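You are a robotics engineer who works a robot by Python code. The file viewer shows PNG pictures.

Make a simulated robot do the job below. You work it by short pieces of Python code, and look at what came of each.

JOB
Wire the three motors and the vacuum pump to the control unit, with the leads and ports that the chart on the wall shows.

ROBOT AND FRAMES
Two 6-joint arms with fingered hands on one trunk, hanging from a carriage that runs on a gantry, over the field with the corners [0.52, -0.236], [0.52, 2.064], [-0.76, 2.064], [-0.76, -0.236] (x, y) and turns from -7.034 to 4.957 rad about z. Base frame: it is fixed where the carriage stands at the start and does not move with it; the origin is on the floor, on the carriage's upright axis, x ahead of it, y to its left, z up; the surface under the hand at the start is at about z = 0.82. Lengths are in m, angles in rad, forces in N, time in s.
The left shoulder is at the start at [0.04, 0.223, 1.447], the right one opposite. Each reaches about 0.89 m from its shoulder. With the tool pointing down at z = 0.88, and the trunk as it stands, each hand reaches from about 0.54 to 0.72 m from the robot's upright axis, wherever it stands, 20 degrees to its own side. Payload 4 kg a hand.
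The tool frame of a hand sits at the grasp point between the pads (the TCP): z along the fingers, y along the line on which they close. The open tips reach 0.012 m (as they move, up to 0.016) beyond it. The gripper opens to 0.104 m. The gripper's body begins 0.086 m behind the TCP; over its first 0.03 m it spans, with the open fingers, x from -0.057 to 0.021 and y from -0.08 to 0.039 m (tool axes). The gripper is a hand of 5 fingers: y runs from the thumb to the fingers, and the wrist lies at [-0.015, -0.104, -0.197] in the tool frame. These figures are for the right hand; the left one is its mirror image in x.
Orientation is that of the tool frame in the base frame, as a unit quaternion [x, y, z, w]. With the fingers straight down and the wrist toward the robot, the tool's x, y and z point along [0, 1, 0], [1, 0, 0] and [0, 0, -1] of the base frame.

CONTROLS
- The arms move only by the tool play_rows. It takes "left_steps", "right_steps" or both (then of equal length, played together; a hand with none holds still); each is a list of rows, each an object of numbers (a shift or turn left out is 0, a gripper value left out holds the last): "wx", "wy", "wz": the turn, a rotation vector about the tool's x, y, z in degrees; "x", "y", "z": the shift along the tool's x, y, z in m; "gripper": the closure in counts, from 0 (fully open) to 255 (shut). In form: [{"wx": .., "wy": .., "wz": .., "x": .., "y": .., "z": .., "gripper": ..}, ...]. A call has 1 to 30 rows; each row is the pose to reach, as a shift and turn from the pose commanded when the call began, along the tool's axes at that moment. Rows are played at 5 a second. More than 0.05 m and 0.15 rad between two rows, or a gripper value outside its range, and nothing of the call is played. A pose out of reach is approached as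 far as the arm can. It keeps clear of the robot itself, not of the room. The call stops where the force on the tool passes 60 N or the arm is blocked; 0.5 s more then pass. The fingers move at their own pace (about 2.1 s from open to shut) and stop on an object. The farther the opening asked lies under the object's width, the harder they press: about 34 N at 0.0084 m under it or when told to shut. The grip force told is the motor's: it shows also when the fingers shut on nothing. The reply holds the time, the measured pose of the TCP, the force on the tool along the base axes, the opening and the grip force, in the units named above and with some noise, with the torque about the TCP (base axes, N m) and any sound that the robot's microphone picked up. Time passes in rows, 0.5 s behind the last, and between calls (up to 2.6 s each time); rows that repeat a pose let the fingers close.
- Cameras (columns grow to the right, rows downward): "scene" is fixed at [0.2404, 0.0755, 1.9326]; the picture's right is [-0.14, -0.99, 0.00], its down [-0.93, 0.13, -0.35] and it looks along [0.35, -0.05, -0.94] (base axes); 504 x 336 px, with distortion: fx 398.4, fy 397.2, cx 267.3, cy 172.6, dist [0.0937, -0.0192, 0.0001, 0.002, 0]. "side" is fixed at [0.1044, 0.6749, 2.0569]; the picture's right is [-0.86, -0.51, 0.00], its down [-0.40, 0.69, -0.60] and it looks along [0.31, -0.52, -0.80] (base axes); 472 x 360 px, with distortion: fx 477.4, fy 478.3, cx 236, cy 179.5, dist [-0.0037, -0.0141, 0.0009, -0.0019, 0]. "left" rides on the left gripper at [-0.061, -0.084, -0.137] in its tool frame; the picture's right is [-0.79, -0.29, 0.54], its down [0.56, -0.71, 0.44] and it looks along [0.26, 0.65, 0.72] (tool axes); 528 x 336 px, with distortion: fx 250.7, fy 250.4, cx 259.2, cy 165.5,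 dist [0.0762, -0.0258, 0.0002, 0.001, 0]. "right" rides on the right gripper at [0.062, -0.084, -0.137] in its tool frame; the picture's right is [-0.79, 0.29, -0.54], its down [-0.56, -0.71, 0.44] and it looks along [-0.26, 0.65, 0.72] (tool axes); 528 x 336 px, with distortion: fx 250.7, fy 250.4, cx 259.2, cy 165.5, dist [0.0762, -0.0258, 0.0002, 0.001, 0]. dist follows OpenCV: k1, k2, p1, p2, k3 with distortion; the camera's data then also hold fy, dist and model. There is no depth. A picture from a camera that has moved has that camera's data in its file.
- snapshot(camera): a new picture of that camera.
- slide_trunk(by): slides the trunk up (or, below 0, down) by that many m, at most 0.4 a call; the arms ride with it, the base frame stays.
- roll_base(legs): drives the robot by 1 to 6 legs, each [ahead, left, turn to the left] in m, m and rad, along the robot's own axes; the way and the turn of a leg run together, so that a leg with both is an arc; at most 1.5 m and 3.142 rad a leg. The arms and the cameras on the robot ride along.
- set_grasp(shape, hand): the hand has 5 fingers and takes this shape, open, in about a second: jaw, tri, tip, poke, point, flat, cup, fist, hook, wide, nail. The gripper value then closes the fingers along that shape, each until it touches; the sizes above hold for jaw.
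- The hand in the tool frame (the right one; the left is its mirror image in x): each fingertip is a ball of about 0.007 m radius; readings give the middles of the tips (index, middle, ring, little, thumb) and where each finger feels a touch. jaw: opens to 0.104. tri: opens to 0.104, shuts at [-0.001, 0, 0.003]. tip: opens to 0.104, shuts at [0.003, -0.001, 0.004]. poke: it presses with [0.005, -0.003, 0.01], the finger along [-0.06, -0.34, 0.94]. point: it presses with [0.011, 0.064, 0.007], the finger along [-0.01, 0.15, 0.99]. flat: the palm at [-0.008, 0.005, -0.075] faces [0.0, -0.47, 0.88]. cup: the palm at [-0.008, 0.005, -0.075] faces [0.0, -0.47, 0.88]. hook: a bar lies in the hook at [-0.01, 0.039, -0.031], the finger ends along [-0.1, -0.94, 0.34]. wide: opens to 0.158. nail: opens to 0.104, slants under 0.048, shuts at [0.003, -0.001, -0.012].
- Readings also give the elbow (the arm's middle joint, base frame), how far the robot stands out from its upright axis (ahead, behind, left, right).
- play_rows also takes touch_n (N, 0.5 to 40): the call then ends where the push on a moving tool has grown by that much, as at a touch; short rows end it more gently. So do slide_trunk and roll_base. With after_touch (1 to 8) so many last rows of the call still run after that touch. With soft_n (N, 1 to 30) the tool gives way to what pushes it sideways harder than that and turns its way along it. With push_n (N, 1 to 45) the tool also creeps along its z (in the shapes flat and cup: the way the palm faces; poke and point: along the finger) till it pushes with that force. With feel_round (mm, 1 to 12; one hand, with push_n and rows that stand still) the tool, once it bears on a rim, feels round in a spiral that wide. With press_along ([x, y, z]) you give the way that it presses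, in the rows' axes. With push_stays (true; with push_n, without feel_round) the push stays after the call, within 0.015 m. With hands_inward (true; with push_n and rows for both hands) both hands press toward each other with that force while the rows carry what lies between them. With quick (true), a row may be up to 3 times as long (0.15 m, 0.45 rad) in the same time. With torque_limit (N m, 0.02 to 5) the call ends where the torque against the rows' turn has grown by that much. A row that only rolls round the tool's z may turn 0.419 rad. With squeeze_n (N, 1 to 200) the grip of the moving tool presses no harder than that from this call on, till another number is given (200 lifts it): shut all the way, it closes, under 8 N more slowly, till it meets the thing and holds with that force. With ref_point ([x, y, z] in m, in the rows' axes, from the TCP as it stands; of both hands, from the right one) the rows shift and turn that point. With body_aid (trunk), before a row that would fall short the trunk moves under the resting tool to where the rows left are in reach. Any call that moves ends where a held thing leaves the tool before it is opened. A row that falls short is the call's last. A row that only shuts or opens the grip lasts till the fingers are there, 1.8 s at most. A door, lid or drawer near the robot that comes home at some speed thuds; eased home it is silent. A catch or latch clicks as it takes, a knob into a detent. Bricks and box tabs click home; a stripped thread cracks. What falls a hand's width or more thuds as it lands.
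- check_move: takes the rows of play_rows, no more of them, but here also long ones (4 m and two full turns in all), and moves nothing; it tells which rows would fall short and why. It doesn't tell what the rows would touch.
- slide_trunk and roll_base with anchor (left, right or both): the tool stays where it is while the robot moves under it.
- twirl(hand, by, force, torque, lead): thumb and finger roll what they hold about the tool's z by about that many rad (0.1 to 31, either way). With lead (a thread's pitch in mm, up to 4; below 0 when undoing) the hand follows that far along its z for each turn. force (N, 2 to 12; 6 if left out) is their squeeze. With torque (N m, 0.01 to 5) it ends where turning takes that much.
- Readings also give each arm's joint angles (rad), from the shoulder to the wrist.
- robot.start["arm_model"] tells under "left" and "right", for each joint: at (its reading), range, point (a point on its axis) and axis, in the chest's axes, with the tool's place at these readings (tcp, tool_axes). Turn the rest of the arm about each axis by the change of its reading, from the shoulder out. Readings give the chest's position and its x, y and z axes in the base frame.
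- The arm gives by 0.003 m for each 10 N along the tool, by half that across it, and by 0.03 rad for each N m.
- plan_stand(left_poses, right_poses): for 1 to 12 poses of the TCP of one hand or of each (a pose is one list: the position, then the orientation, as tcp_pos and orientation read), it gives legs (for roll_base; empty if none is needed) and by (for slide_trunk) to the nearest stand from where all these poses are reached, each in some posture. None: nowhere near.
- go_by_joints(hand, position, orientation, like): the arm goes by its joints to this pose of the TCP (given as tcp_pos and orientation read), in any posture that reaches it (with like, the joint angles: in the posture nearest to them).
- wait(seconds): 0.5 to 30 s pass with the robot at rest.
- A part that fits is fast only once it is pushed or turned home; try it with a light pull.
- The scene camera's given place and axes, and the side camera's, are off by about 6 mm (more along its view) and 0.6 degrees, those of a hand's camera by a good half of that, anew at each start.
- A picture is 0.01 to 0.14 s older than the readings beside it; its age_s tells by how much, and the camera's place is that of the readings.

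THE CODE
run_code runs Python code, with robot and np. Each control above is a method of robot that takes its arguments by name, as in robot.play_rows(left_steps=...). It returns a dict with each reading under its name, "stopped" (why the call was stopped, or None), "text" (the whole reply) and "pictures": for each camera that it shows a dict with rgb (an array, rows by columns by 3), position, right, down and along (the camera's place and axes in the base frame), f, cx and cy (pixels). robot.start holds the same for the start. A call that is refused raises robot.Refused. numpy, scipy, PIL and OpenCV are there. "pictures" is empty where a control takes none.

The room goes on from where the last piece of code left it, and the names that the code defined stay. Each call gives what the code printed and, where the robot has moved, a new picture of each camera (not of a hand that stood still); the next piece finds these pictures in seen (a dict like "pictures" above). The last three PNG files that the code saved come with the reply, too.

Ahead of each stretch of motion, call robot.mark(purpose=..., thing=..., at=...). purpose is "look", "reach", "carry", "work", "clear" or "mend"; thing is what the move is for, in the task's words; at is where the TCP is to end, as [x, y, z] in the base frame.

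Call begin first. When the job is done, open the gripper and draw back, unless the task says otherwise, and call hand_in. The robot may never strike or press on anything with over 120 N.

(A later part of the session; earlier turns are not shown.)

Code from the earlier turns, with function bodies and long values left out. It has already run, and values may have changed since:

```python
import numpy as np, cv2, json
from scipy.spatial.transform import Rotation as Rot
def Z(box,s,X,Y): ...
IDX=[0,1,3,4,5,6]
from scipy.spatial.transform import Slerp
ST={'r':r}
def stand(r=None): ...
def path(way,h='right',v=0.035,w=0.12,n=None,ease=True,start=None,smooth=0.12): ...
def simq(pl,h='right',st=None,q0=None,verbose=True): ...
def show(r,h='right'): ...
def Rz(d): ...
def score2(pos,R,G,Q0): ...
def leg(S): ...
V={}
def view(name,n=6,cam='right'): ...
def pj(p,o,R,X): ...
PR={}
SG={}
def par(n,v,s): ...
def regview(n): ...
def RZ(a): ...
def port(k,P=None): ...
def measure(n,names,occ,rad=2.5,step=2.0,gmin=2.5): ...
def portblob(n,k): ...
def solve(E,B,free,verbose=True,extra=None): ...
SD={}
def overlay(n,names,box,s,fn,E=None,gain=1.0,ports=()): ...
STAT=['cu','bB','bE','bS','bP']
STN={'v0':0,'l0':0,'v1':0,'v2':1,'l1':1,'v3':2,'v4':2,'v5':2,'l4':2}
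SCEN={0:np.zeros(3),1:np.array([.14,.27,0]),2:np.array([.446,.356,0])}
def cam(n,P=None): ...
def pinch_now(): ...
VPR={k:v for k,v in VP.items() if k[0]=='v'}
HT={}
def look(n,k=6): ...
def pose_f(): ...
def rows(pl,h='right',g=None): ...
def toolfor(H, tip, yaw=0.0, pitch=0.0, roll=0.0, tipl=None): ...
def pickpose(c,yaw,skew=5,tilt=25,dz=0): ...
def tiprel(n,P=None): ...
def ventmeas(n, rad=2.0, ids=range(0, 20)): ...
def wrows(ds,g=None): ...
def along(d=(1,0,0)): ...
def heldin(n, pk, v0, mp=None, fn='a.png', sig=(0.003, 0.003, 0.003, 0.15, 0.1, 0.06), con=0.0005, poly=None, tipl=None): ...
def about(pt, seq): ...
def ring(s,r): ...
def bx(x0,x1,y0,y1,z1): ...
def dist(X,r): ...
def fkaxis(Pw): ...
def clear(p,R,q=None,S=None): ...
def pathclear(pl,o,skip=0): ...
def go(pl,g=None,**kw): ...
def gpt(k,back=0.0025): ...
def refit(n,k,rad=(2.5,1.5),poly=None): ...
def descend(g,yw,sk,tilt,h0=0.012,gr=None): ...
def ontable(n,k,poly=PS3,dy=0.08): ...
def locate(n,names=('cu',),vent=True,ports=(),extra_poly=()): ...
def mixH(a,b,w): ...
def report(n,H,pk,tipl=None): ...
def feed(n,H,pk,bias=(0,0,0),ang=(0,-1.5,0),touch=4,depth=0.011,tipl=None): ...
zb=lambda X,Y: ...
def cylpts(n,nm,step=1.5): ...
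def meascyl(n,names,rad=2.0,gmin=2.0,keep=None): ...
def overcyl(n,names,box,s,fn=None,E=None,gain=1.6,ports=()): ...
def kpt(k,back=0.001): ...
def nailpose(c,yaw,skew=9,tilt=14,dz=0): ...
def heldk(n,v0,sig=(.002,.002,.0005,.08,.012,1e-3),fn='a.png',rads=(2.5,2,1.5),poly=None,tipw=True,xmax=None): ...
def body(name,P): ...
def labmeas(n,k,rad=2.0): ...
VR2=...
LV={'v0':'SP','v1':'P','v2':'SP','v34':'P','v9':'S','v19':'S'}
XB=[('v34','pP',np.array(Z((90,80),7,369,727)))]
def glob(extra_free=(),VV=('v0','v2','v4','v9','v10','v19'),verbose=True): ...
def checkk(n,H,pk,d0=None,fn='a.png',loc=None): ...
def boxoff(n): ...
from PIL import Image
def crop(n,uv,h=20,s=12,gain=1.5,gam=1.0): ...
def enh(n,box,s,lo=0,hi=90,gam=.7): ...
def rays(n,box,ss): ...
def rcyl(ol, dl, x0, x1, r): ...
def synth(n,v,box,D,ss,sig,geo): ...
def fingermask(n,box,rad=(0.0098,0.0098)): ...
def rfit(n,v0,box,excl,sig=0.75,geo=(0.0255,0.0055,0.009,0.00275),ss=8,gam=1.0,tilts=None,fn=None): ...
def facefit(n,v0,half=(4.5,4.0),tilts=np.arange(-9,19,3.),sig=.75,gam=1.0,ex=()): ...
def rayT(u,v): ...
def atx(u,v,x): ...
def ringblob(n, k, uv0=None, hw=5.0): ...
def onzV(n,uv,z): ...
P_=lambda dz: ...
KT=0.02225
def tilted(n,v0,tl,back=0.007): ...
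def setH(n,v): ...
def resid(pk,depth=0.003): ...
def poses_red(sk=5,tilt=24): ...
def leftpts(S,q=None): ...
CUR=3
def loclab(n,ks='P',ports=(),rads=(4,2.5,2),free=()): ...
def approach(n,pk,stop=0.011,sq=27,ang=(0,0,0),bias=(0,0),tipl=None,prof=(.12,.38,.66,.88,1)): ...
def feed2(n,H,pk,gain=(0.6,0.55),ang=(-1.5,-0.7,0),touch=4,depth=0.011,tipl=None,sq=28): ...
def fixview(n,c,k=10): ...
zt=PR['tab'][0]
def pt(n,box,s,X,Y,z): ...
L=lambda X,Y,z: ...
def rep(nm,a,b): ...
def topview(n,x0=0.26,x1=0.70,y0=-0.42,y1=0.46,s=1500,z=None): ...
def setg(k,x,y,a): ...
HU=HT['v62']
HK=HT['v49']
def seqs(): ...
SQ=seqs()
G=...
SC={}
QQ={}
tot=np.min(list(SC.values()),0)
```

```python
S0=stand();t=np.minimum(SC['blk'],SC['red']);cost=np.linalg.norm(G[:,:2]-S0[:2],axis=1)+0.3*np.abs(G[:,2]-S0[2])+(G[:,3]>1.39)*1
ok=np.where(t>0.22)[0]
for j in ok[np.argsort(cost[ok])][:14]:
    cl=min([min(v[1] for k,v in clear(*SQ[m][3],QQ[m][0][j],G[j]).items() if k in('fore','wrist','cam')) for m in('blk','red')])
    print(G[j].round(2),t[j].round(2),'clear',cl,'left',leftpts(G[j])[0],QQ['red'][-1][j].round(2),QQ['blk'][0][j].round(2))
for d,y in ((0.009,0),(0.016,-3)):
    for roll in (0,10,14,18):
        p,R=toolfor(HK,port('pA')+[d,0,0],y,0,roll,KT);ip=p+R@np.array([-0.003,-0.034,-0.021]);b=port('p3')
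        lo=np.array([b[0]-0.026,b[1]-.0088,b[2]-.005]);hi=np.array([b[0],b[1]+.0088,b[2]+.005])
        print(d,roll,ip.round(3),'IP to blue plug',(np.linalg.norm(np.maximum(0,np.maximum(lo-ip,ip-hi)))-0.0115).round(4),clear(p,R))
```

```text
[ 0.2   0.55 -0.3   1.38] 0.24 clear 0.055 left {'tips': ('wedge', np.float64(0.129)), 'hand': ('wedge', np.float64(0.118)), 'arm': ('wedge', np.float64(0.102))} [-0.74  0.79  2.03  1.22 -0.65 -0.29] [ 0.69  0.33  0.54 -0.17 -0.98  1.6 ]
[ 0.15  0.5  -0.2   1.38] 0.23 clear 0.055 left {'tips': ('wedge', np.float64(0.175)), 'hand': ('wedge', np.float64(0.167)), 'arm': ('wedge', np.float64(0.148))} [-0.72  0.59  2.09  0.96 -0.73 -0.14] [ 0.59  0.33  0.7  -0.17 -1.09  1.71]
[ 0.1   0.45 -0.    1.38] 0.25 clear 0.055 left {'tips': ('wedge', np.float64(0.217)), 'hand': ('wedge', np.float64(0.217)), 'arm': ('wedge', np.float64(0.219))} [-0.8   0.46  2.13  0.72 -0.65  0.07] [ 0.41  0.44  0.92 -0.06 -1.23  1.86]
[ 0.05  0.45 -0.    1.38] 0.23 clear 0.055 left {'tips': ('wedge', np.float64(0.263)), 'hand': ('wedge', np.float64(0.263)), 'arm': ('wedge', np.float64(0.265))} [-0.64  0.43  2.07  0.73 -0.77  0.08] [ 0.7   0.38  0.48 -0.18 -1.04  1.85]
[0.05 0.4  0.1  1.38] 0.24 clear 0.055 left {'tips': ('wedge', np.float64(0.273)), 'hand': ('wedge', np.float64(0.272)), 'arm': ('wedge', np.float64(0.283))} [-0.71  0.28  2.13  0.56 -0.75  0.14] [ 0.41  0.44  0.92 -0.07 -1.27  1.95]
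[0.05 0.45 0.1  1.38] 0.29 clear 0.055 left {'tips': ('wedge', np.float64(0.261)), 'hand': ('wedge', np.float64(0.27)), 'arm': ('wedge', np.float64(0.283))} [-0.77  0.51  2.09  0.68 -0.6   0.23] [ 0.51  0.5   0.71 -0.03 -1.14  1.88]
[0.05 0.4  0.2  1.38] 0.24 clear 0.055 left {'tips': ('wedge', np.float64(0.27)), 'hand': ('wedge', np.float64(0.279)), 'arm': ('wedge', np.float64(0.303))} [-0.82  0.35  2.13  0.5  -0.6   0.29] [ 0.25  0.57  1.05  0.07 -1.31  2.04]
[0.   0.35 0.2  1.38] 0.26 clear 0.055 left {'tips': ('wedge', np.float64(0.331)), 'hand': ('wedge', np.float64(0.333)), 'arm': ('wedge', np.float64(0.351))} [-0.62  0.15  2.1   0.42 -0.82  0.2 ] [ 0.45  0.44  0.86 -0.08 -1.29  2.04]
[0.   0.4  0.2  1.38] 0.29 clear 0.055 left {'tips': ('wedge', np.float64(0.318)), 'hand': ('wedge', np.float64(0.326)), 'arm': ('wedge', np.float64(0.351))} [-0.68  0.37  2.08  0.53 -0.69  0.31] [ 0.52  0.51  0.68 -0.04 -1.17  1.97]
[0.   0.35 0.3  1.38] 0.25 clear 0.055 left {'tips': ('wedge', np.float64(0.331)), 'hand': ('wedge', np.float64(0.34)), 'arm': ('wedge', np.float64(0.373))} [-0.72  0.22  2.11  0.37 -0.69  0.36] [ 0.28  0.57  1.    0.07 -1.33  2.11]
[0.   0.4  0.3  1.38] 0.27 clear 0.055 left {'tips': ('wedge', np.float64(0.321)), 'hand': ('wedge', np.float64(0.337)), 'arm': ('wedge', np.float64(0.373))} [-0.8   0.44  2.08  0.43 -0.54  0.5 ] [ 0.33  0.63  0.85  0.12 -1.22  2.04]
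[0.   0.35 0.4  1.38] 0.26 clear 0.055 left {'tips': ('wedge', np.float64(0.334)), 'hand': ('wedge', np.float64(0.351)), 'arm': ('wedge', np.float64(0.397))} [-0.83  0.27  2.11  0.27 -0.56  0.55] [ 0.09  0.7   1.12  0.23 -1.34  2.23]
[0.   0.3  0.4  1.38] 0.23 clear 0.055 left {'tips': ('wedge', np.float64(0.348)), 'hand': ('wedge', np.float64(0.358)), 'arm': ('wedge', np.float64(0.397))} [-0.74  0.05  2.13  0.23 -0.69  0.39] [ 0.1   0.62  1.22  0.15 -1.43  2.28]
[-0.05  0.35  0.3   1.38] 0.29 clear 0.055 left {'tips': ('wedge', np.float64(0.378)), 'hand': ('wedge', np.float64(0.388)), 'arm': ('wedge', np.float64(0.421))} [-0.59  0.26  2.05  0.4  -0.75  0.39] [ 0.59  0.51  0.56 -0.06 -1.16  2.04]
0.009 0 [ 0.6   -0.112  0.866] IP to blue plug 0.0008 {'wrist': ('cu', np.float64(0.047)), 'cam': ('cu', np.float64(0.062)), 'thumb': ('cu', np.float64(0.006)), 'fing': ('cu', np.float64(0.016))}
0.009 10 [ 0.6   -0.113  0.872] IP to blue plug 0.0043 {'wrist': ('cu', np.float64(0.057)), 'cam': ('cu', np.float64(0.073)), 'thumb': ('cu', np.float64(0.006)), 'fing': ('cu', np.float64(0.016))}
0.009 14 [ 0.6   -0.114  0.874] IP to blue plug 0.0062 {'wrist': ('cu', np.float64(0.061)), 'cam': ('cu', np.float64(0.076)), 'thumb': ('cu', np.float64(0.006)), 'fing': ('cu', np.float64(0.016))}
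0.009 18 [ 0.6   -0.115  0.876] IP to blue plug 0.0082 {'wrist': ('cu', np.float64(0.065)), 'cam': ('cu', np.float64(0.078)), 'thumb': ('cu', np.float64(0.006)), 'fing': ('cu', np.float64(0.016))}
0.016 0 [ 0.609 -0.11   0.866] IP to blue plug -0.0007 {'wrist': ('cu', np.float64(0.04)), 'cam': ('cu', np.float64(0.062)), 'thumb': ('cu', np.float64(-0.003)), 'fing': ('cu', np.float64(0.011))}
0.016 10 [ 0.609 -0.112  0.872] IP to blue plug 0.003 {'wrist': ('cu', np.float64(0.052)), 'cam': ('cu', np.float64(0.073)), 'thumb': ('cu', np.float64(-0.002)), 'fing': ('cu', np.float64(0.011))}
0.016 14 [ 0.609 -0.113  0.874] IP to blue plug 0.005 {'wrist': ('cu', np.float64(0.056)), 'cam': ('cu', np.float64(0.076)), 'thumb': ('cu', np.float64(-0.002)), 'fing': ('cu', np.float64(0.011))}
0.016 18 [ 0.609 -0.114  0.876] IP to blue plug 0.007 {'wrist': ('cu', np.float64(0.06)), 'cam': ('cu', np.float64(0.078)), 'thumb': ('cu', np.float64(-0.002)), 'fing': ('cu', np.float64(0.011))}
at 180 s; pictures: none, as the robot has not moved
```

```python
SA=np.array([0.035,0.425,0.14,S0[3]])
for k in ('blk','red'):
    Ps=SQ[k];Q0=np.array([[0.,0.5,1.6,0.,-1.2,1.5]]);o=[]
    mid=[(Ps[2][0]*(1-t)+Ps[1][0]*t,Slerp([0,1],Rot.from_matrix([Ps[2][1],Ps[1][1]]))(t).as_matrix()) for t in (.33,.66)]
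    for p,R in [Ps[3],Ps[2]]+mid+[Ps[1],Ps[0]]: s,Q0=score2(p,R,SA[None],Q0);o.append(round(float(s[0]),2))
    print(k,o,Q0.round(2))
p0,R0=pose_f();p1=np.array([0.548,-0.225,0.915]);R1=Rz(28)@R0
robot.mark(purpose='clear',thing='red plug in the SHOULDER port',at=[float(x) for x in p1])
pre=[(p0+[0.0008,0,0],R0),(p0+[-.001,0,0.001],R0),(p0+[-.004,0,0.008],R0)]
pl=pre+path([(p0+[-0.018,0.004,0.032],Rz(5)@R0),(p1,R1)],v=0.02,w=0.13,start=pre[-1],n=6)
o=simq(pl);pathclear(pl,o,2);rr=rows(pl,g=184)
c=robot.check_move(right_steps=rr)['text'].split('\n')[0];print(c)
if 'short' not in c:
    r=show(robot.play_rows(right_steps=rr))
    look('v65',6);Image.fromarray(V['v65']['rgb']).resize((1584,1008),Image.LANCZOS).save('a.png')
    # the way of the hand and of the idle arm during the drive
    C=stand();lg=leg(SA);pr,Rr=pose_f();loc=RZ(-C[2])@(pr-np.r_[C[:2],0]);Rl=RZ(-C[2])@Rr;qr=np.array(ST['r']['right_joint angles'])[IDX]
    for t in np.linspace(0,1,6):
        th=lg[2]*t;Vv=np.array([[np.sin(th),-(1-np.cos(th))],[1-np.cos(th),np.sin(th)]])/lg[2];xy=C[:2]+RZ(C[2])[:2,:2]@Vv@np.array(lg[:2]);S=np.r_[xy,C[2]+th,C[3]]
        p=RZ(S[2])@loc+np.r_[xy,0];print(S.round(2),p.round(3),min(v[1] for v in clear(p,RZ(S[2])@Rl,qr,S).values()),min(v[1] for v in leftpts(S)[0].values()))
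```

```text
blk [0.44, 0.7, 0.7, 0.56, 0.48, 0.39] [[-0.33  0.33  1.76  0.19 -0.7   0.73]]
red [0.39, 0.42, 0.45, 0.43, 0.28, 0.35] [[-0.74  0.43  2.1   0.6  -0.64  0.25]]
right 9 rows; max err 0.0000 min margin 0.54 end q [-0.4   0.66  1.97  0.13 -0.97  1.42] joints min y -0.180 max x 0.552 min z 1.007 elbow [0.17 0.01 1.12] wrist [ 0.45 -0.15  1.1 ]
clearance {'wrist': ('cu', 0.075), 'cam': ('cu', 0.095), 'thumb': ('S', 0.012), 'fing': ('S', 0.029), 'fore': ('cu', 0.064)}
every row is in reach
t 184.6 stopped: None | pos [0.5451, -0.225, 0.9177] q [0.98, 0.074, 0.18, -0.045] F [-0.8, -0.6, 0.2] M [0.02, 0.04, 0.02] w 0.0301 grip 0.0
    right_fingertips: [[0.0068, 0.0214, 0.0039], [-0.0102, -0.0036, -0.0471], [-0.0259, -0.0067, -0.0541], [-0.0422, -0.0102, -0.062], [0.0001, -0.0214, 0.0028]]
    right_joint angles: [-0.407, 0.668, 0.0, 1.977, 0.133, -0.981, 1.429]
    right joints allow a turn about the tool's z of: [1.396, -0.873]
[ 0.42  0.37 -0.53  1.38] [ 0.545 -0.225  0.917] 0.078 0.051
[ 0.35  0.4  -0.4   1.38] [ 0.549 -0.171  0.917] 0.065 0.071
[ 0.27  0.42 -0.26  1.38] [ 0.547 -0.117  0.917] 0.06 0.06
[ 0.19  0.43 -0.13  1.38] [ 0.537 -0.064  0.917] 0.065 0.122
[0.11 0.43 0.01 1.38] [ 0.52  -0.012  0.917] 0.077 0.206
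[0.03 0.42 0.14 1.38] [0.496 0.036 0.917] 0.096 0.279
at 185 s; pictures: scene, right, side, a.png
```

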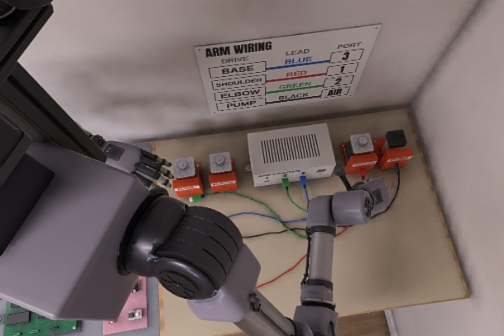

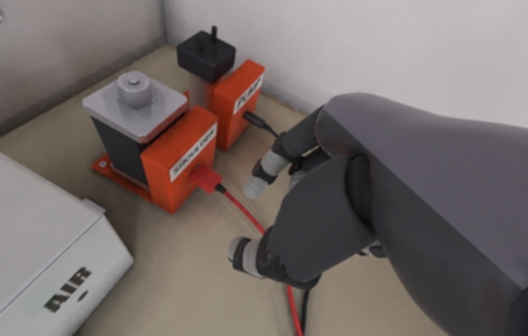

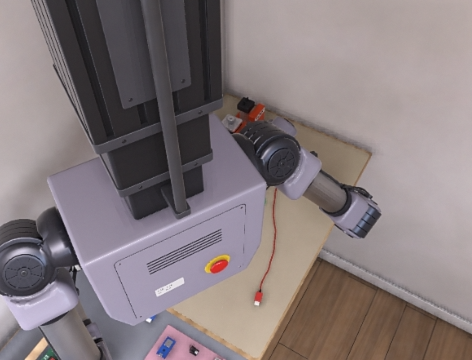

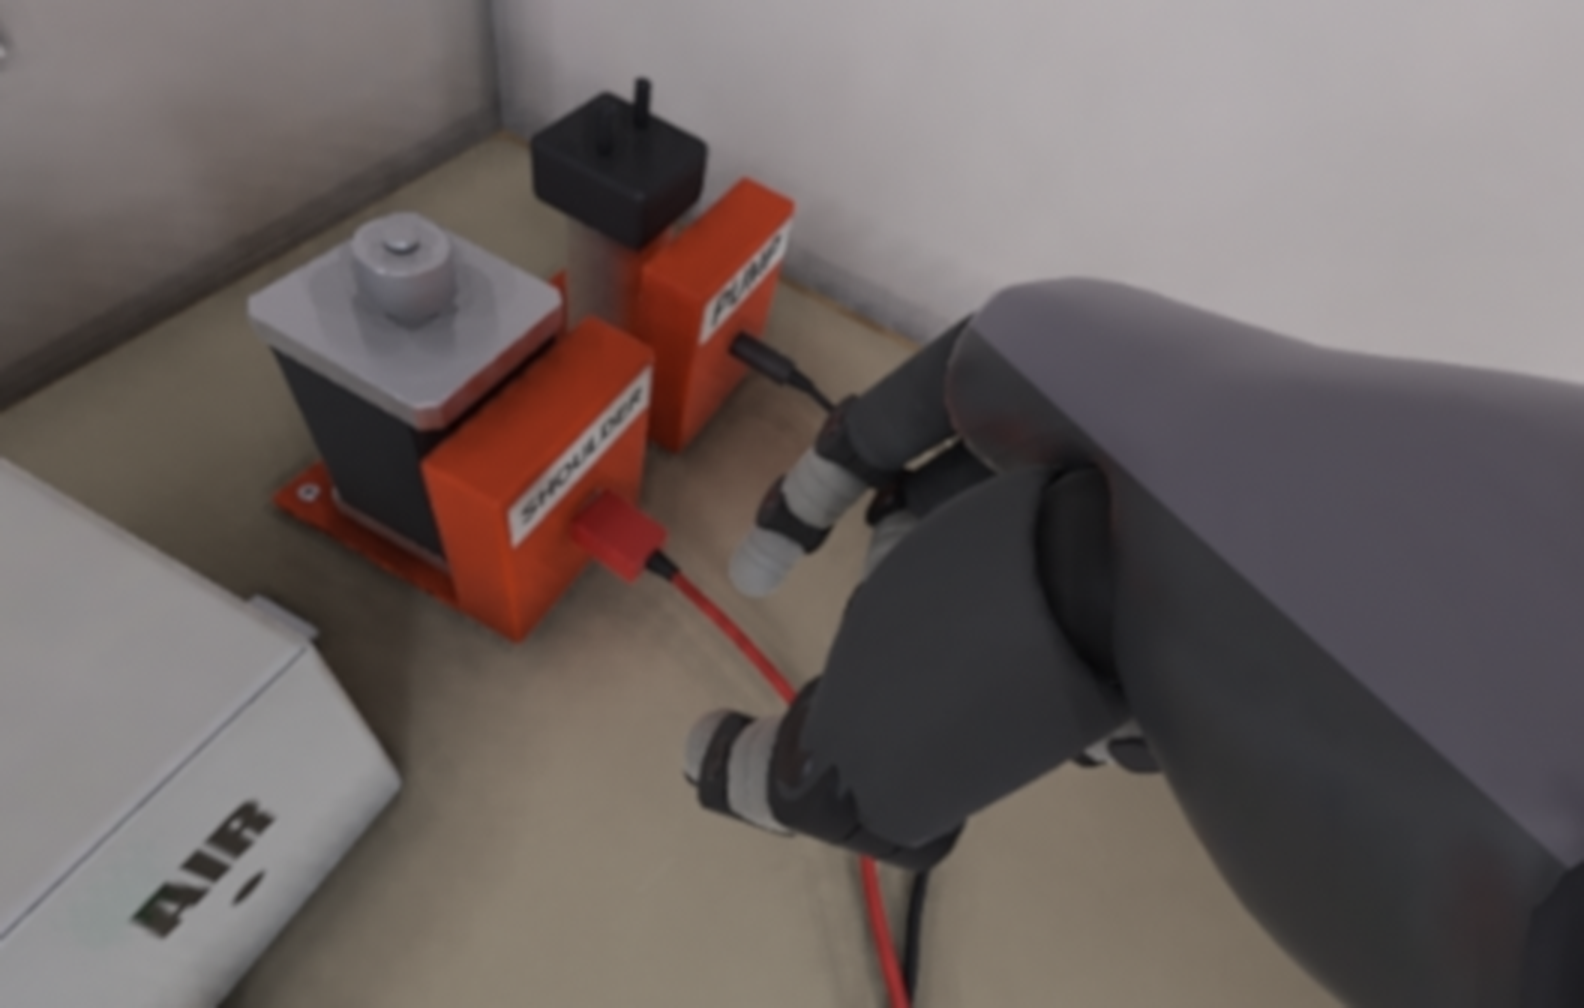

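```python
robot.mark(purpose='reach',thing="black lead's left plug",at=[0.479,0.121,0.816])
r=show(robot.roll_base(legs=[leg(SA)]));CUR=4;print(stand())
SCEN[4]=np.r_[stand()[:2],0];par('s4',np.zeros(3),[.001,.001,.002])
r=show(robot.set_grasp(shape='nail',hand='right'))
n='v66';look(n,8);overlay(n,['cu','bE','bB'],(0,0,528,336),3,'a.png',None,1.2,['p1','p2','p3','pA'])
fixview('sc3','scene');fixview('sd3','side');fixview('l6','left')
Image.fromarray(np.vstack([topview('sc3'),topview('sd3')])).save('b.png')
Image.fromarray(V['l6']['rgb']).resize((1584,1008),Image.LANCZOS).save('c.png')
```

```text
t 187.3 stopped: None | pos [0.5012, 0.0424, 0.9166] q [0.898, 0.4, 0.155, -0.103] F [0.3, 0.1, -0.4] M [-0.02, -0.03, 0.02] w 0.0301 grip 0.0
    right_fingertips: [[0.0068, 0.0214, 0.0039], [-0.0102, -0.0036, -0.0471], [-0.0259, -0.0067, -0.0541], [-0.0422, -0.0102, -0.062], [0.0001, -0.0214, 0.0028]]
    right_joint angles: [-0.407, 0.67, 0.0, 1.977, 0.134, -0.979, 1.429]
[0.0318 0.421  0.1601 1.3826]
t 188.2 stopped: None | pos [0.501, 0.0423, 0.9167] q [0.898, 0.4, 0.154, -0.103] F [-0.4, -0.6, 0.4] M [0.02, 0.01, -0.02] w 0.0966 grip 0.1
    right_fingertips: [[0.0109, 0.0559, 0.0033], [-0.0102, -0.0036, -0.0471], [-0.0259, -0.0067, -0.0541], [-0.0422, -0.0102, -0.062], [0.0001, -0.0586, 0.0021]]
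    right_joint angles: [-0.407, 0.67, 0.0, 1.977, 0.134, -0.979, 1.429]
at 212 s; pictures: scene, right, left, side, a.png, b.png, c.png
```

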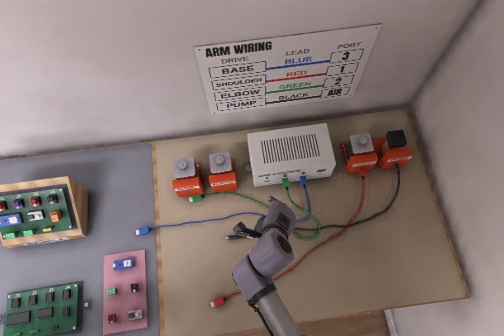

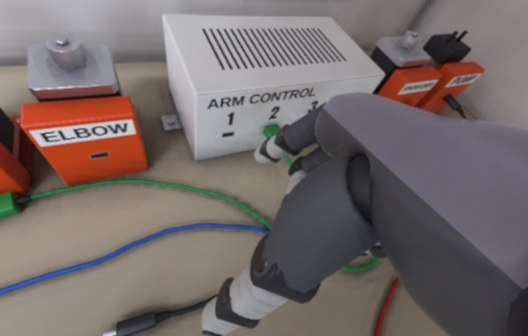

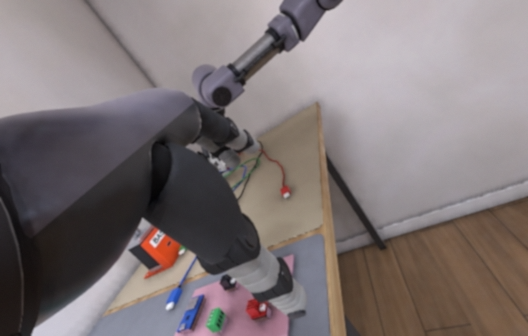

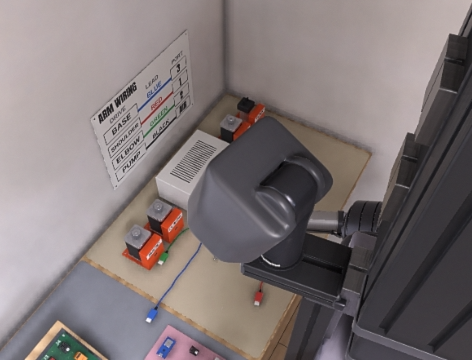

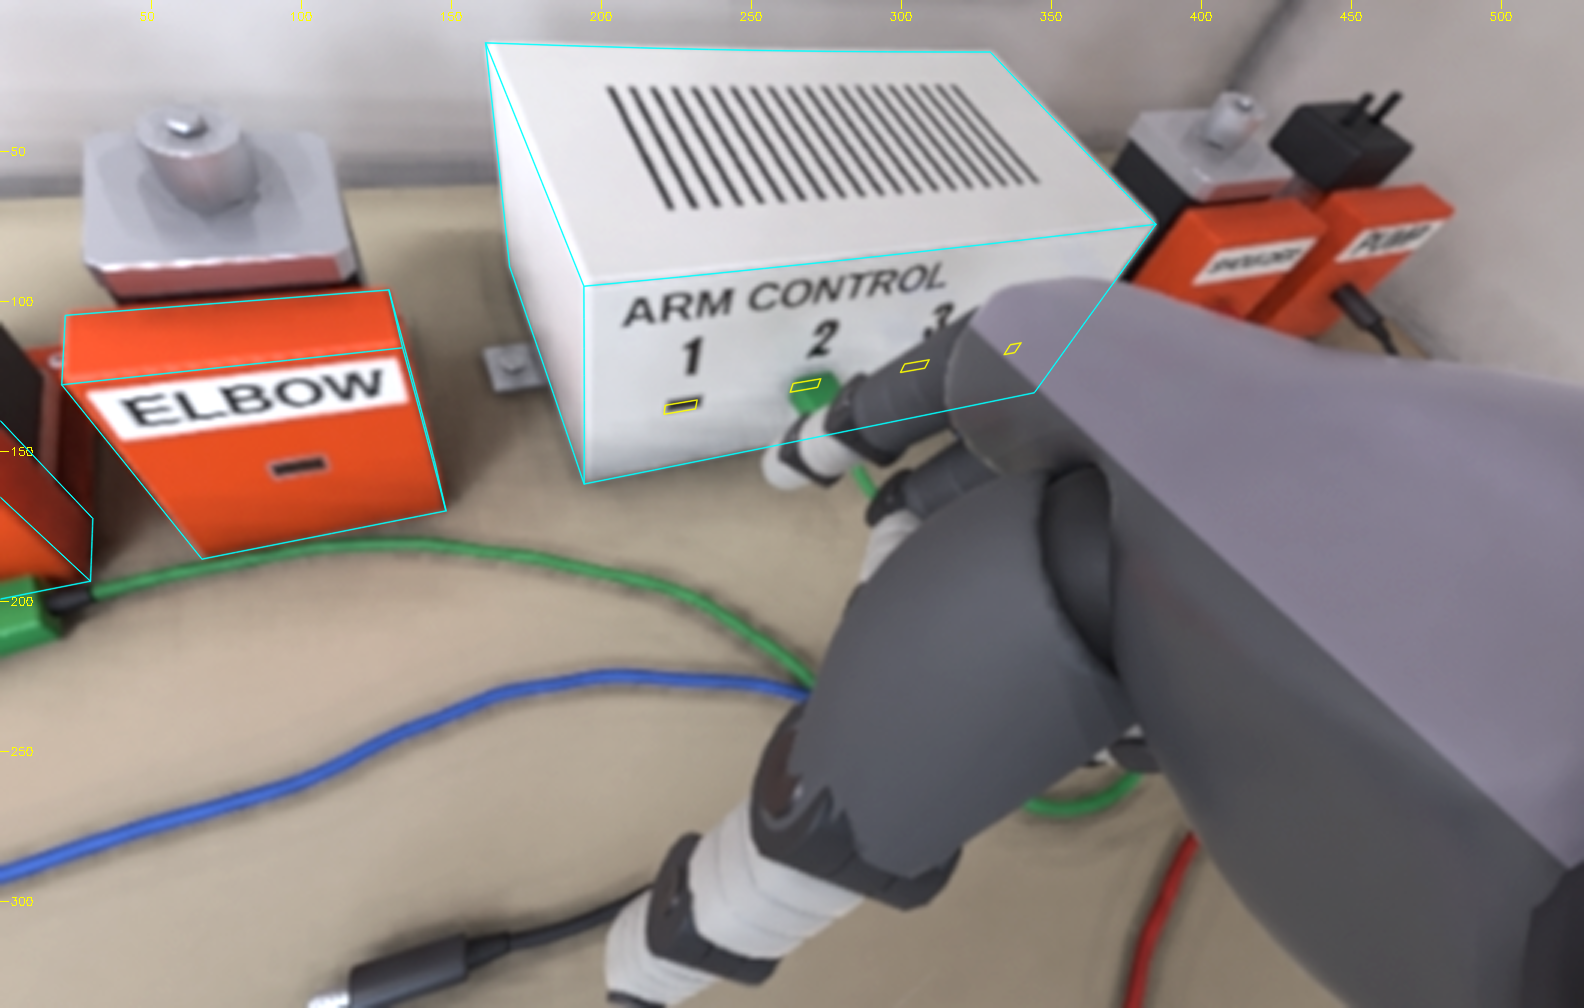

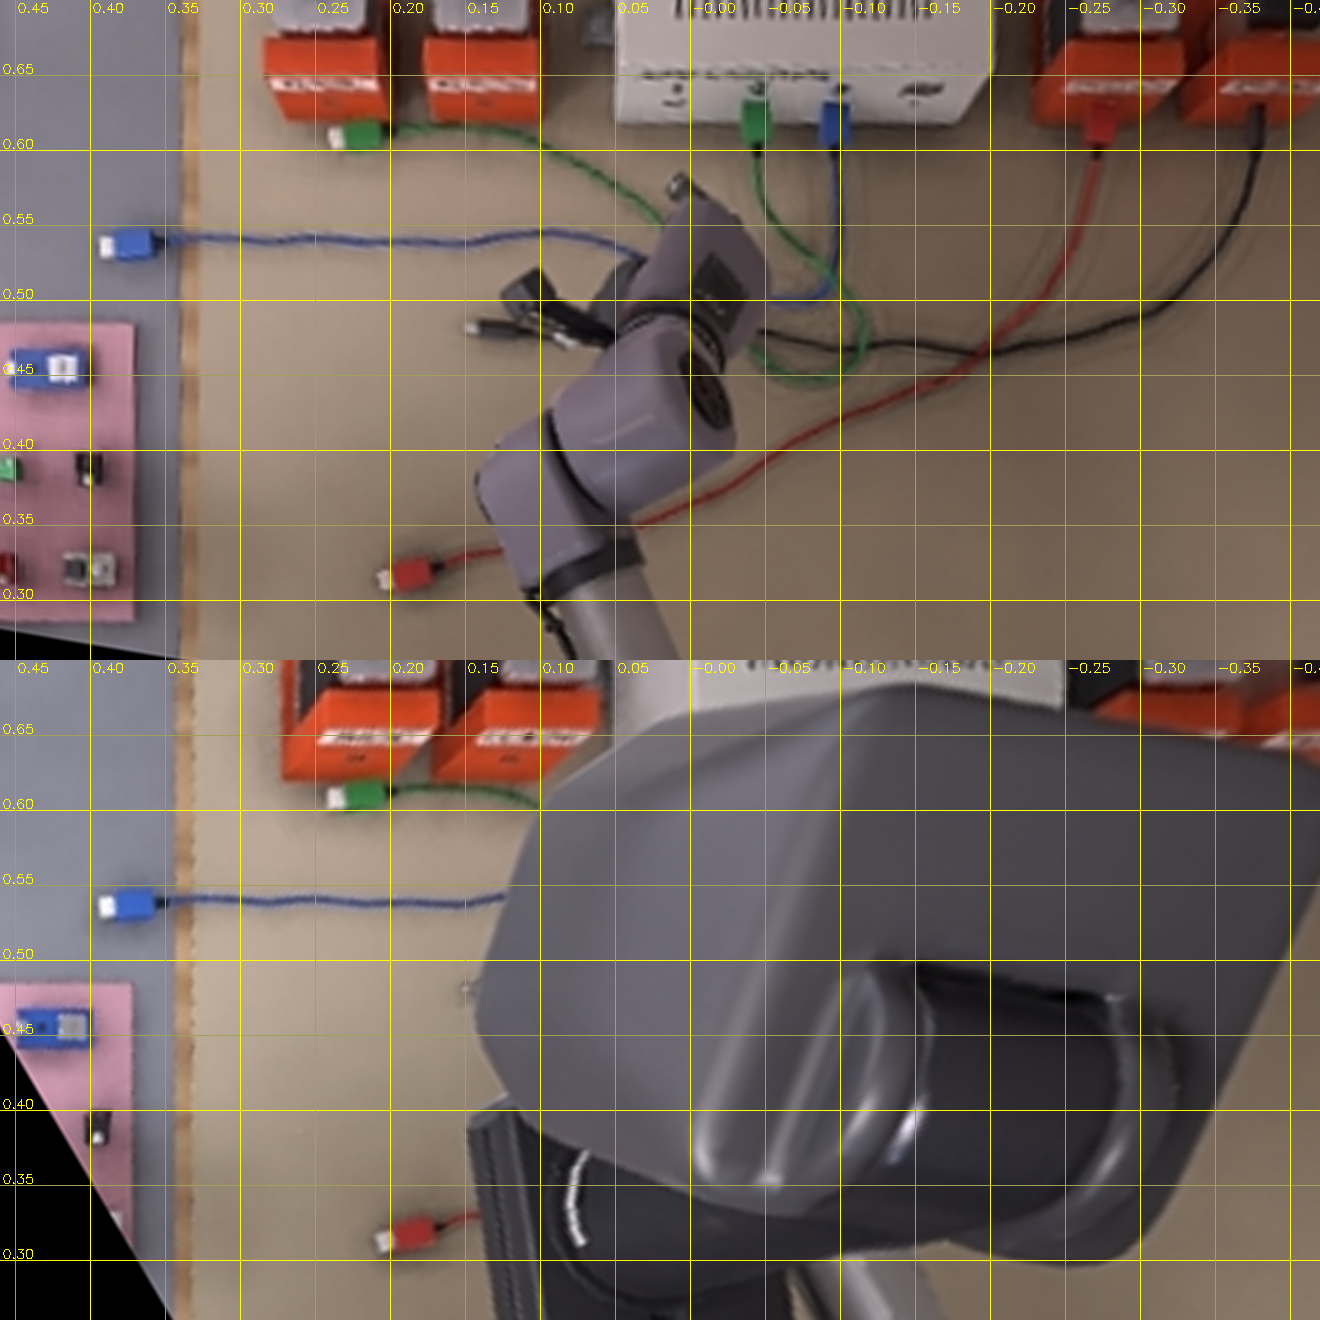

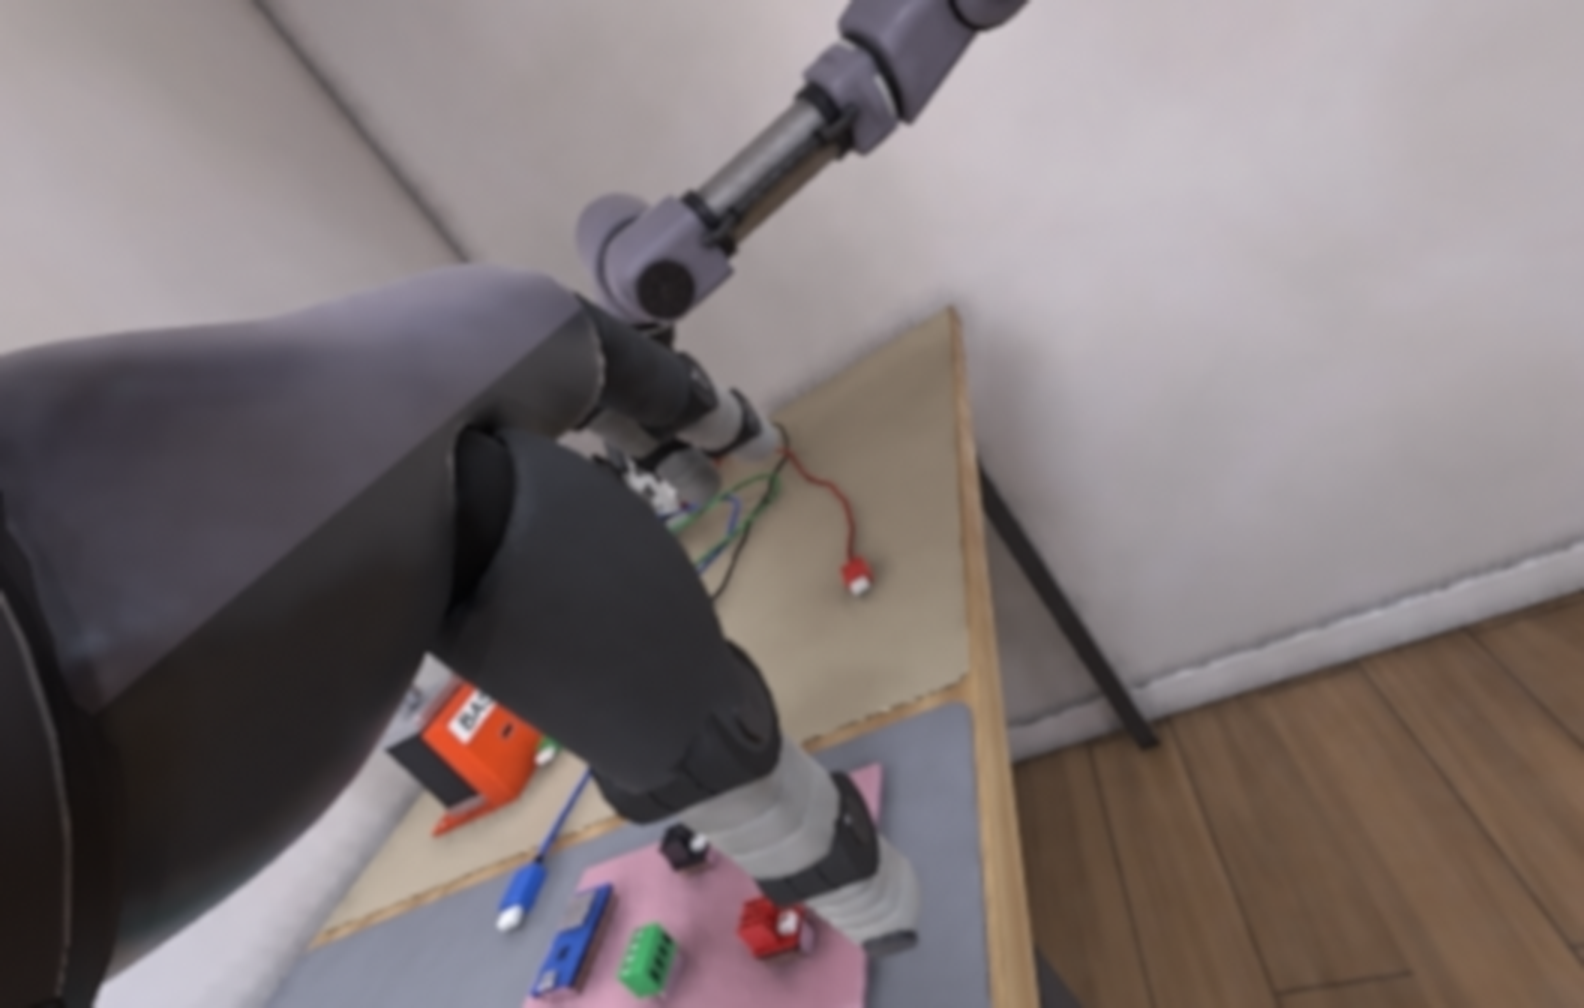

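```python
n='v66'
V[n]['poly']=[[(250,160),(262,135),(285,120),(330,90),(528,90),(528,336),(195,336),(200,300),(250,255),(285,190)]]
VR2['v66']=['cu'];VPR['v66']=['p1'];LV['v66']='ESP';LV['v65']='SP';VPR['v65']=['pA']
V['v65']['poly']=[[(240,185),(275,125),(330,90),(528,90),(528,336),(225,336),(225,235),(275,225)]]
for rad in (3,2):
    E=measure(n,['cu'],STAT,rad)+ventmeas(n);solve(E,[(n,'p1',portblob(n,'p1')[0])],['d_'+n,'s4'],verbose=True)
print(PR['s4']*1e3,PR['d_'+n]*1e3)
PR['opE']=PR['opS'].copy();SG['opE']=(np.array([0,0.038]),np.array([.001,.002]));SG['opB']=(np.array([0,0.038]),np.array([.001,.002]));print(SG['opS'],SG['bE'])
for rad in (4,2.5):
    E=labmeas(n,'E',rad);solve(E,[(n,'pE',ringblob(n,'pE')[0])],['bE','opE'],verbose=True)
XB.append((n,'pE',ringblob(n,'pE')[0]))
E,B=glob(['s3','s4','bE','opE'],VV=('v0','v2','v4','v9','v10','v19','v66'),verbose=False)
for k in ['lab','bE','opE','opS','op1','opA','op2','tab','m_right','d_v66','d_v65','s3','s4']: print(k,(PR[k]*1e3).round(2),(SD[k]*1e3).round(2))
for k in ['pE','p1','p2','pA','pS','pP']: print(k,port(k).round(4))
zc=PR['tab'][0]+.0055
b=pt(n,(0,0),3,350,992,zc);c=pt(n,(0,0),3,462,955,zc);rep('blk',b,c);yw=np.arctan2(*(b-c)[[1,0]]);PR['kL']=np.r_[((b+c)/2)[:2],yw];print(PR['kL'])
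overlay(n,['cu','LE','LS','LP'],(0,60,300,200),5,'a.png',[e for e in E if e[0]==n],1.2,['pE','p1','p2'])
```

```text
n 179 rms 0.754
n 178 rms 0.717
[0.0287 0.443  0.6817] [ 0.0072  0.1108 -1.1471 -2.4095  1.2809 -0.0534]
(array([0.  , 0.04]), array([0.005, 0.01 ])) (array([0.622, 0.137]), array([0.01, 0.01]))
n 42 rms 0.163
n 42 rms 0.163
n 1794 rms 0.418
lab [66.52 59.28 78.51 -0.26] [0.3  0.42 0.4  0.7 ]
bE [620.21 136.43] [0.93 1.06]
opE [ 0.22 37.94] [0.7  0.54]
opS [ 0.14 37.98] [0.74 0.52]
op1 [77.78 37.09] [0.2  0.32]
opA [-79.05  37.26] [0.24 0.35]
op2 [25.41 37.11] [0.18 0.33]
tab [821.57   0.22] [0.63 1.62]
m_right [ 1.37  1.82  2.45  5.65  0.94 -5.78] [0.39 0.39 0.75 0.97 1.1  1.2 ]
d_v66 [-0.12  0.14 -0.42 -0.19  0.52  0.35] [0.47 0.47 0.35 0.97 1.14 1.26]
d_v65 [ 0.21 -0.13  0.08  0.55 -0.86 -1.65] [0.41 0.41 0.43 1.31 1.37 1.25]
s3 [ 0.65 -0.04 -0.67] [0.76 0.59 1.19]
s4 [-0.47  0.54  0.92] [0.72 0.74 1.18]
pE [0.6202 0.1367 0.8595]
p1 [0.621  0.0139 0.8587]
p2 [ 0.621  -0.0385  0.8587]
pA [ 0.621  -0.143   0.8588]
pS [ 0.6206 -0.2646  0.8596]
pP [ 0.6209 -0.3651  0.8594]
blk front [0.481 0.143] rear [0.479 0.118] yaw 84.0 len 0.025
[0.48   0.1306 1.4724]
at 212 s; pictures: a.png
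```

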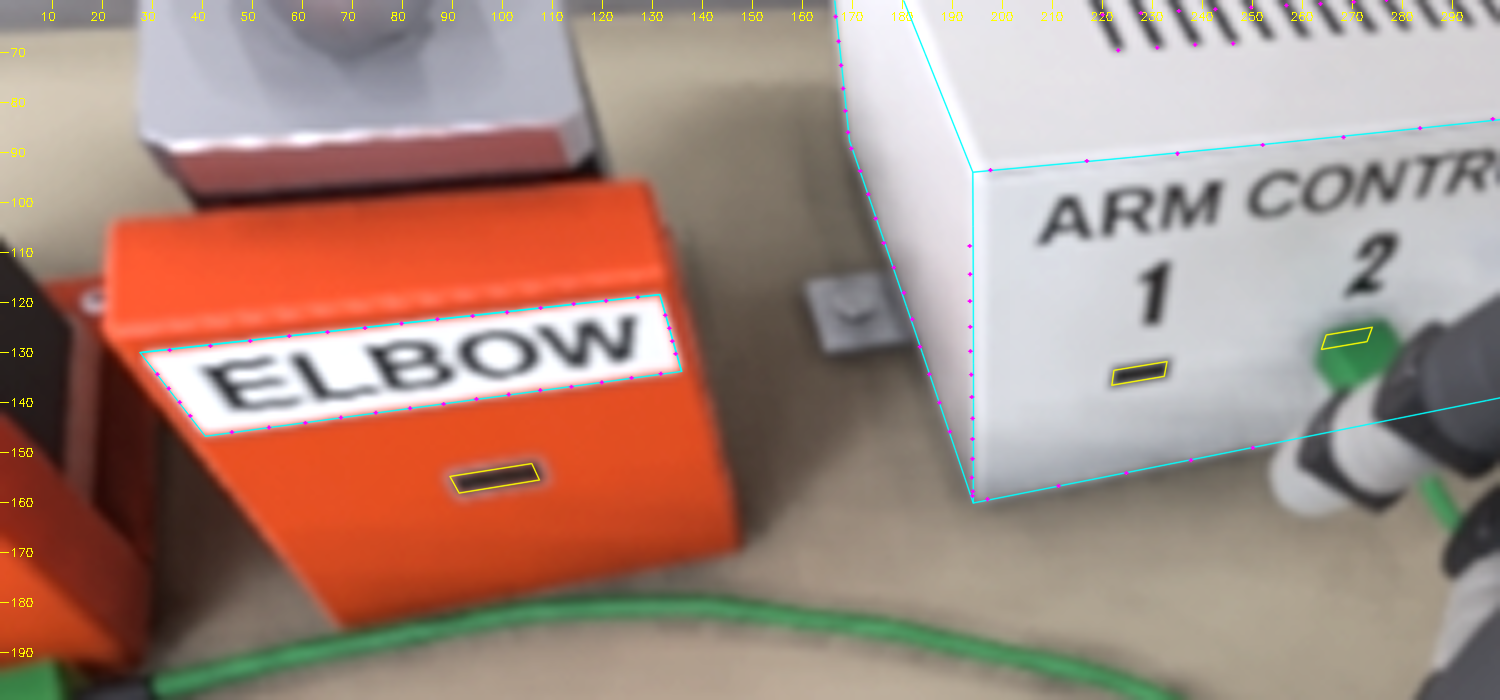

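```python
g,yw=kpt('L',0.0068);print(g,yw)
ph,Rh=nailpose(g,yw,18,20,0.010);p0,R0=pose_f()
robot.mark(purpose='reach',thing="black lead's left plug",at=[float(x) for x in nailpose(g,yw,18,20,0)[0]])
pl=path([(ph+[0.002,-0.008,0.030],Rh),(ph,Rh)],v=0.018,w=0.1,start=(p0,R0))
r=go(pl,g=202)
n='v67';look(n,4)
PR['h'+n]=np.r_[PR['kL'][:2],zc,PR['kL'][2],0,0]
overcyl(n,['y'+n,'Y'+n],(195,170,305,255),10,'a.png',gain=1.6);print((tiprel(n)*1e3).round(1))
```

```text
[0.4795 0.1229 0.8285] 84.36142759731881
right 10 rows; max err 0.0000 min margin 0.54 end q [-0.35  0.31  1.79  0.08 -0.73  0.86] joints min y -0.011 max x 0.407 min z 0.964 elbow [0.04 0.09 1.06] wrist [0.35 0.09 1.01]
clearance {'wrist': ('cu', 0.195), 'cam': ('E', 0.208), 'thumb': ('cu', 0.136), 'fing': ('cu', 0.09), 'fore': ('E', 0.244)}
t 216.5 stopped: None | pos [0.4815, 0.1215, 0.8237] q [0.825, 0.538, 0.144, -0.096] F [-0.3, -0.7, 1.0] M [-0.05, 0.0, 0.0] w 0.0212 grip 0.0
    right_fingertips: [[0.007, 0.0171, -0.0121], [-0.0102, -0.0036, -0.0471], [-0.0259, -0.0067, -0.0541], [-0.0422, -0.0092, -0.0615], [-0.0001, -0.0201, -0.0131]]
    right_joint angles: [-0.347, 0.312, 0.0, 1.789, 0.086, -0.737, 0.866]
    right joints allow a turn about the tool's z of: [2.094, -3.142]
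[[-10.  -19.1  11.5]
 [ -5.1  18.5  10.1]]
at 217 s; pictures: scene, right, side, a.png
```

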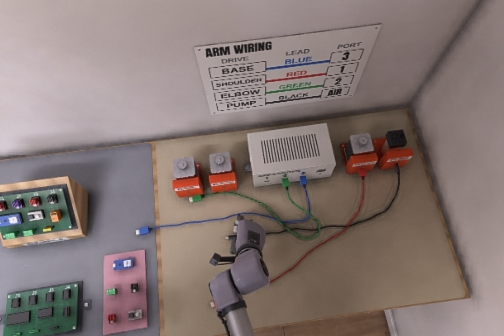

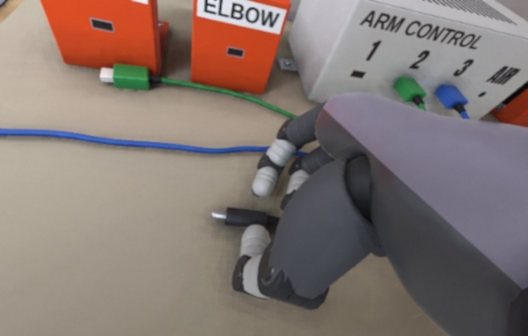

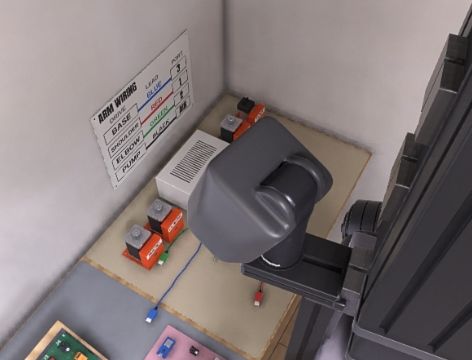

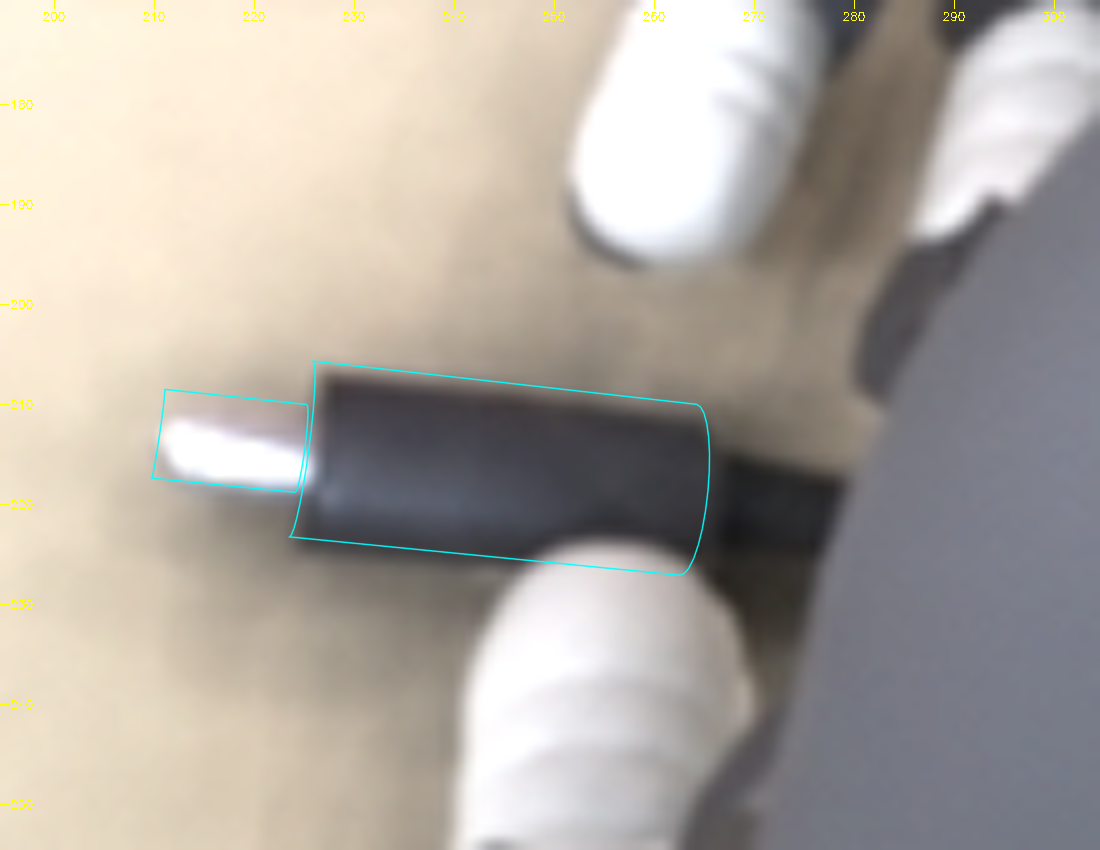

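```python
n='v67'
b=onzV(n,(225.8,215.5),zc);c=onzV(n,(264,220.2),zc);a=onzV(n,(211,213.6),zc);yw=np.arctan2(*(a-c)[[1,0]]);rep('blk',b,c);PR['kL']=np.r_[((b+c)/2)[:2],yw]
g,yw=kpt('L',0.0062);print(g,yw)
P_=lambda dz:nailpose(g,yw,18,20,dz)
pl=path([P_(0.003)],n=2,ease=False,start=pose_f())+[P_(z) for z in (0.0015,0.0005,-0.0005,-0.0015,-0.0025,-0.0035)]
r=go(pl,touch_n=2.0);print(pinch_now())
r=show(robot.play_rows(right_steps=[dict(gripper=255)]*3,squeeze_n=9,push_n=3,press_along=along((0,0,-1))))
n='v68';look(n,4);PR['h'+n]=np.r_[PR['kL'][:2],zc,PR['kL'][2],0,0];overcyl(n,['y'+n,'Y'+n],(195,170,305,255),10,'a.png',gain=1.4);print(pinch_now())
```

```text
blk front [0.48  0.143] rear [0.477 0.118] yaw 83.0 len 0.025
[0.4784 0.123  0.8285] 83.08983009579218
right 8 rows; max err 0.0000 min margin 0.69 end q [-0.34  0.29  1.74  0.05 -0.7   0.88] joints min y 0.091 max x 0.389 min z 0.951 elbow [0.04 0.1  1.06] wrist [0.35 0.09 0.99]
clearance {'wrist': ('cu', 0.194), 'cam': ('E', 0.204), 'thumb': ('E', 0.158), 'fing': ('E', 0.1), 'fore': ('E', 0.241)}
t 218.2 stopped: stopped in row 6 (right hand): the force on the tool changed by as much as was asked; the commanded pose now lies on the row's line, as far along as the tool got | pos [0.4806, 0.123, 0.8157] q [0.829, 0.531, 0.149, -0.092] F [0.2, 0.2, -0.4] M [0.01, -0.01, -0.01] w 0.0213 grip 0.1
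    right_fingertips: [[0.007, 0.0171, -0.0121], [-0.0102, -0.0036, -0.0471], [-0.0259, -0.0067, -0.0541], [-0.0422, -0.0092, -0.0615], [-0.0001, -0.0201, -0.0131]]
    right_joint angles: [-0.346, 0.293, 0.0, 1.758, 0.051, -0.702, 0.887]
    right joints allow a turn about the tool's z of: [2.269, -3.316]
    stopped in row 6 (right hand): the force on the tool changed by as much as was asked; the commanded pose now lies on the row's line, as far along as the tool got
(array([0.4971, 0.118 , 0.8296]), array([0.4604, 0.1273, 0.8278]))
t 220.3 stopped: None | pos [0.4796, 0.1226, 0.8165] q [0.829, 0.531, 0.149, -0.092] F [-0.7, 0.9, 2.5] M [-0.02, 0.06, -0.02] w 0.0064 grip 9.3
    right_mean force: [-0.36, 0.54, 3.71]
    right_fingertips: [[0.0071, 0.0068, -0.0125], [-0.0099, -0.0026, -0.0574], [-0.0276, -0.0064, -0.0653], [-0.0417, -0.0077, -0.0689], [-0.0002, -0.0134, -0.0141]]
    right_touch: [[0.0048, 0.0028, -0.0111], -, -, -, [0.0011, -0.0101, -0.0091]]
    right_joint angles: [-0.344, 0.291, 0.0, 1.754, 0.051, -0.7, 0.885]
    right joints allow a turn about the tool's z of: [2.269, -3.316]
(array([0.4867, 0.1219, 0.8307]), array([0.4652, 0.1237, 0.8296]))
at 220 s; pictures: scene, right, side, a.png
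```

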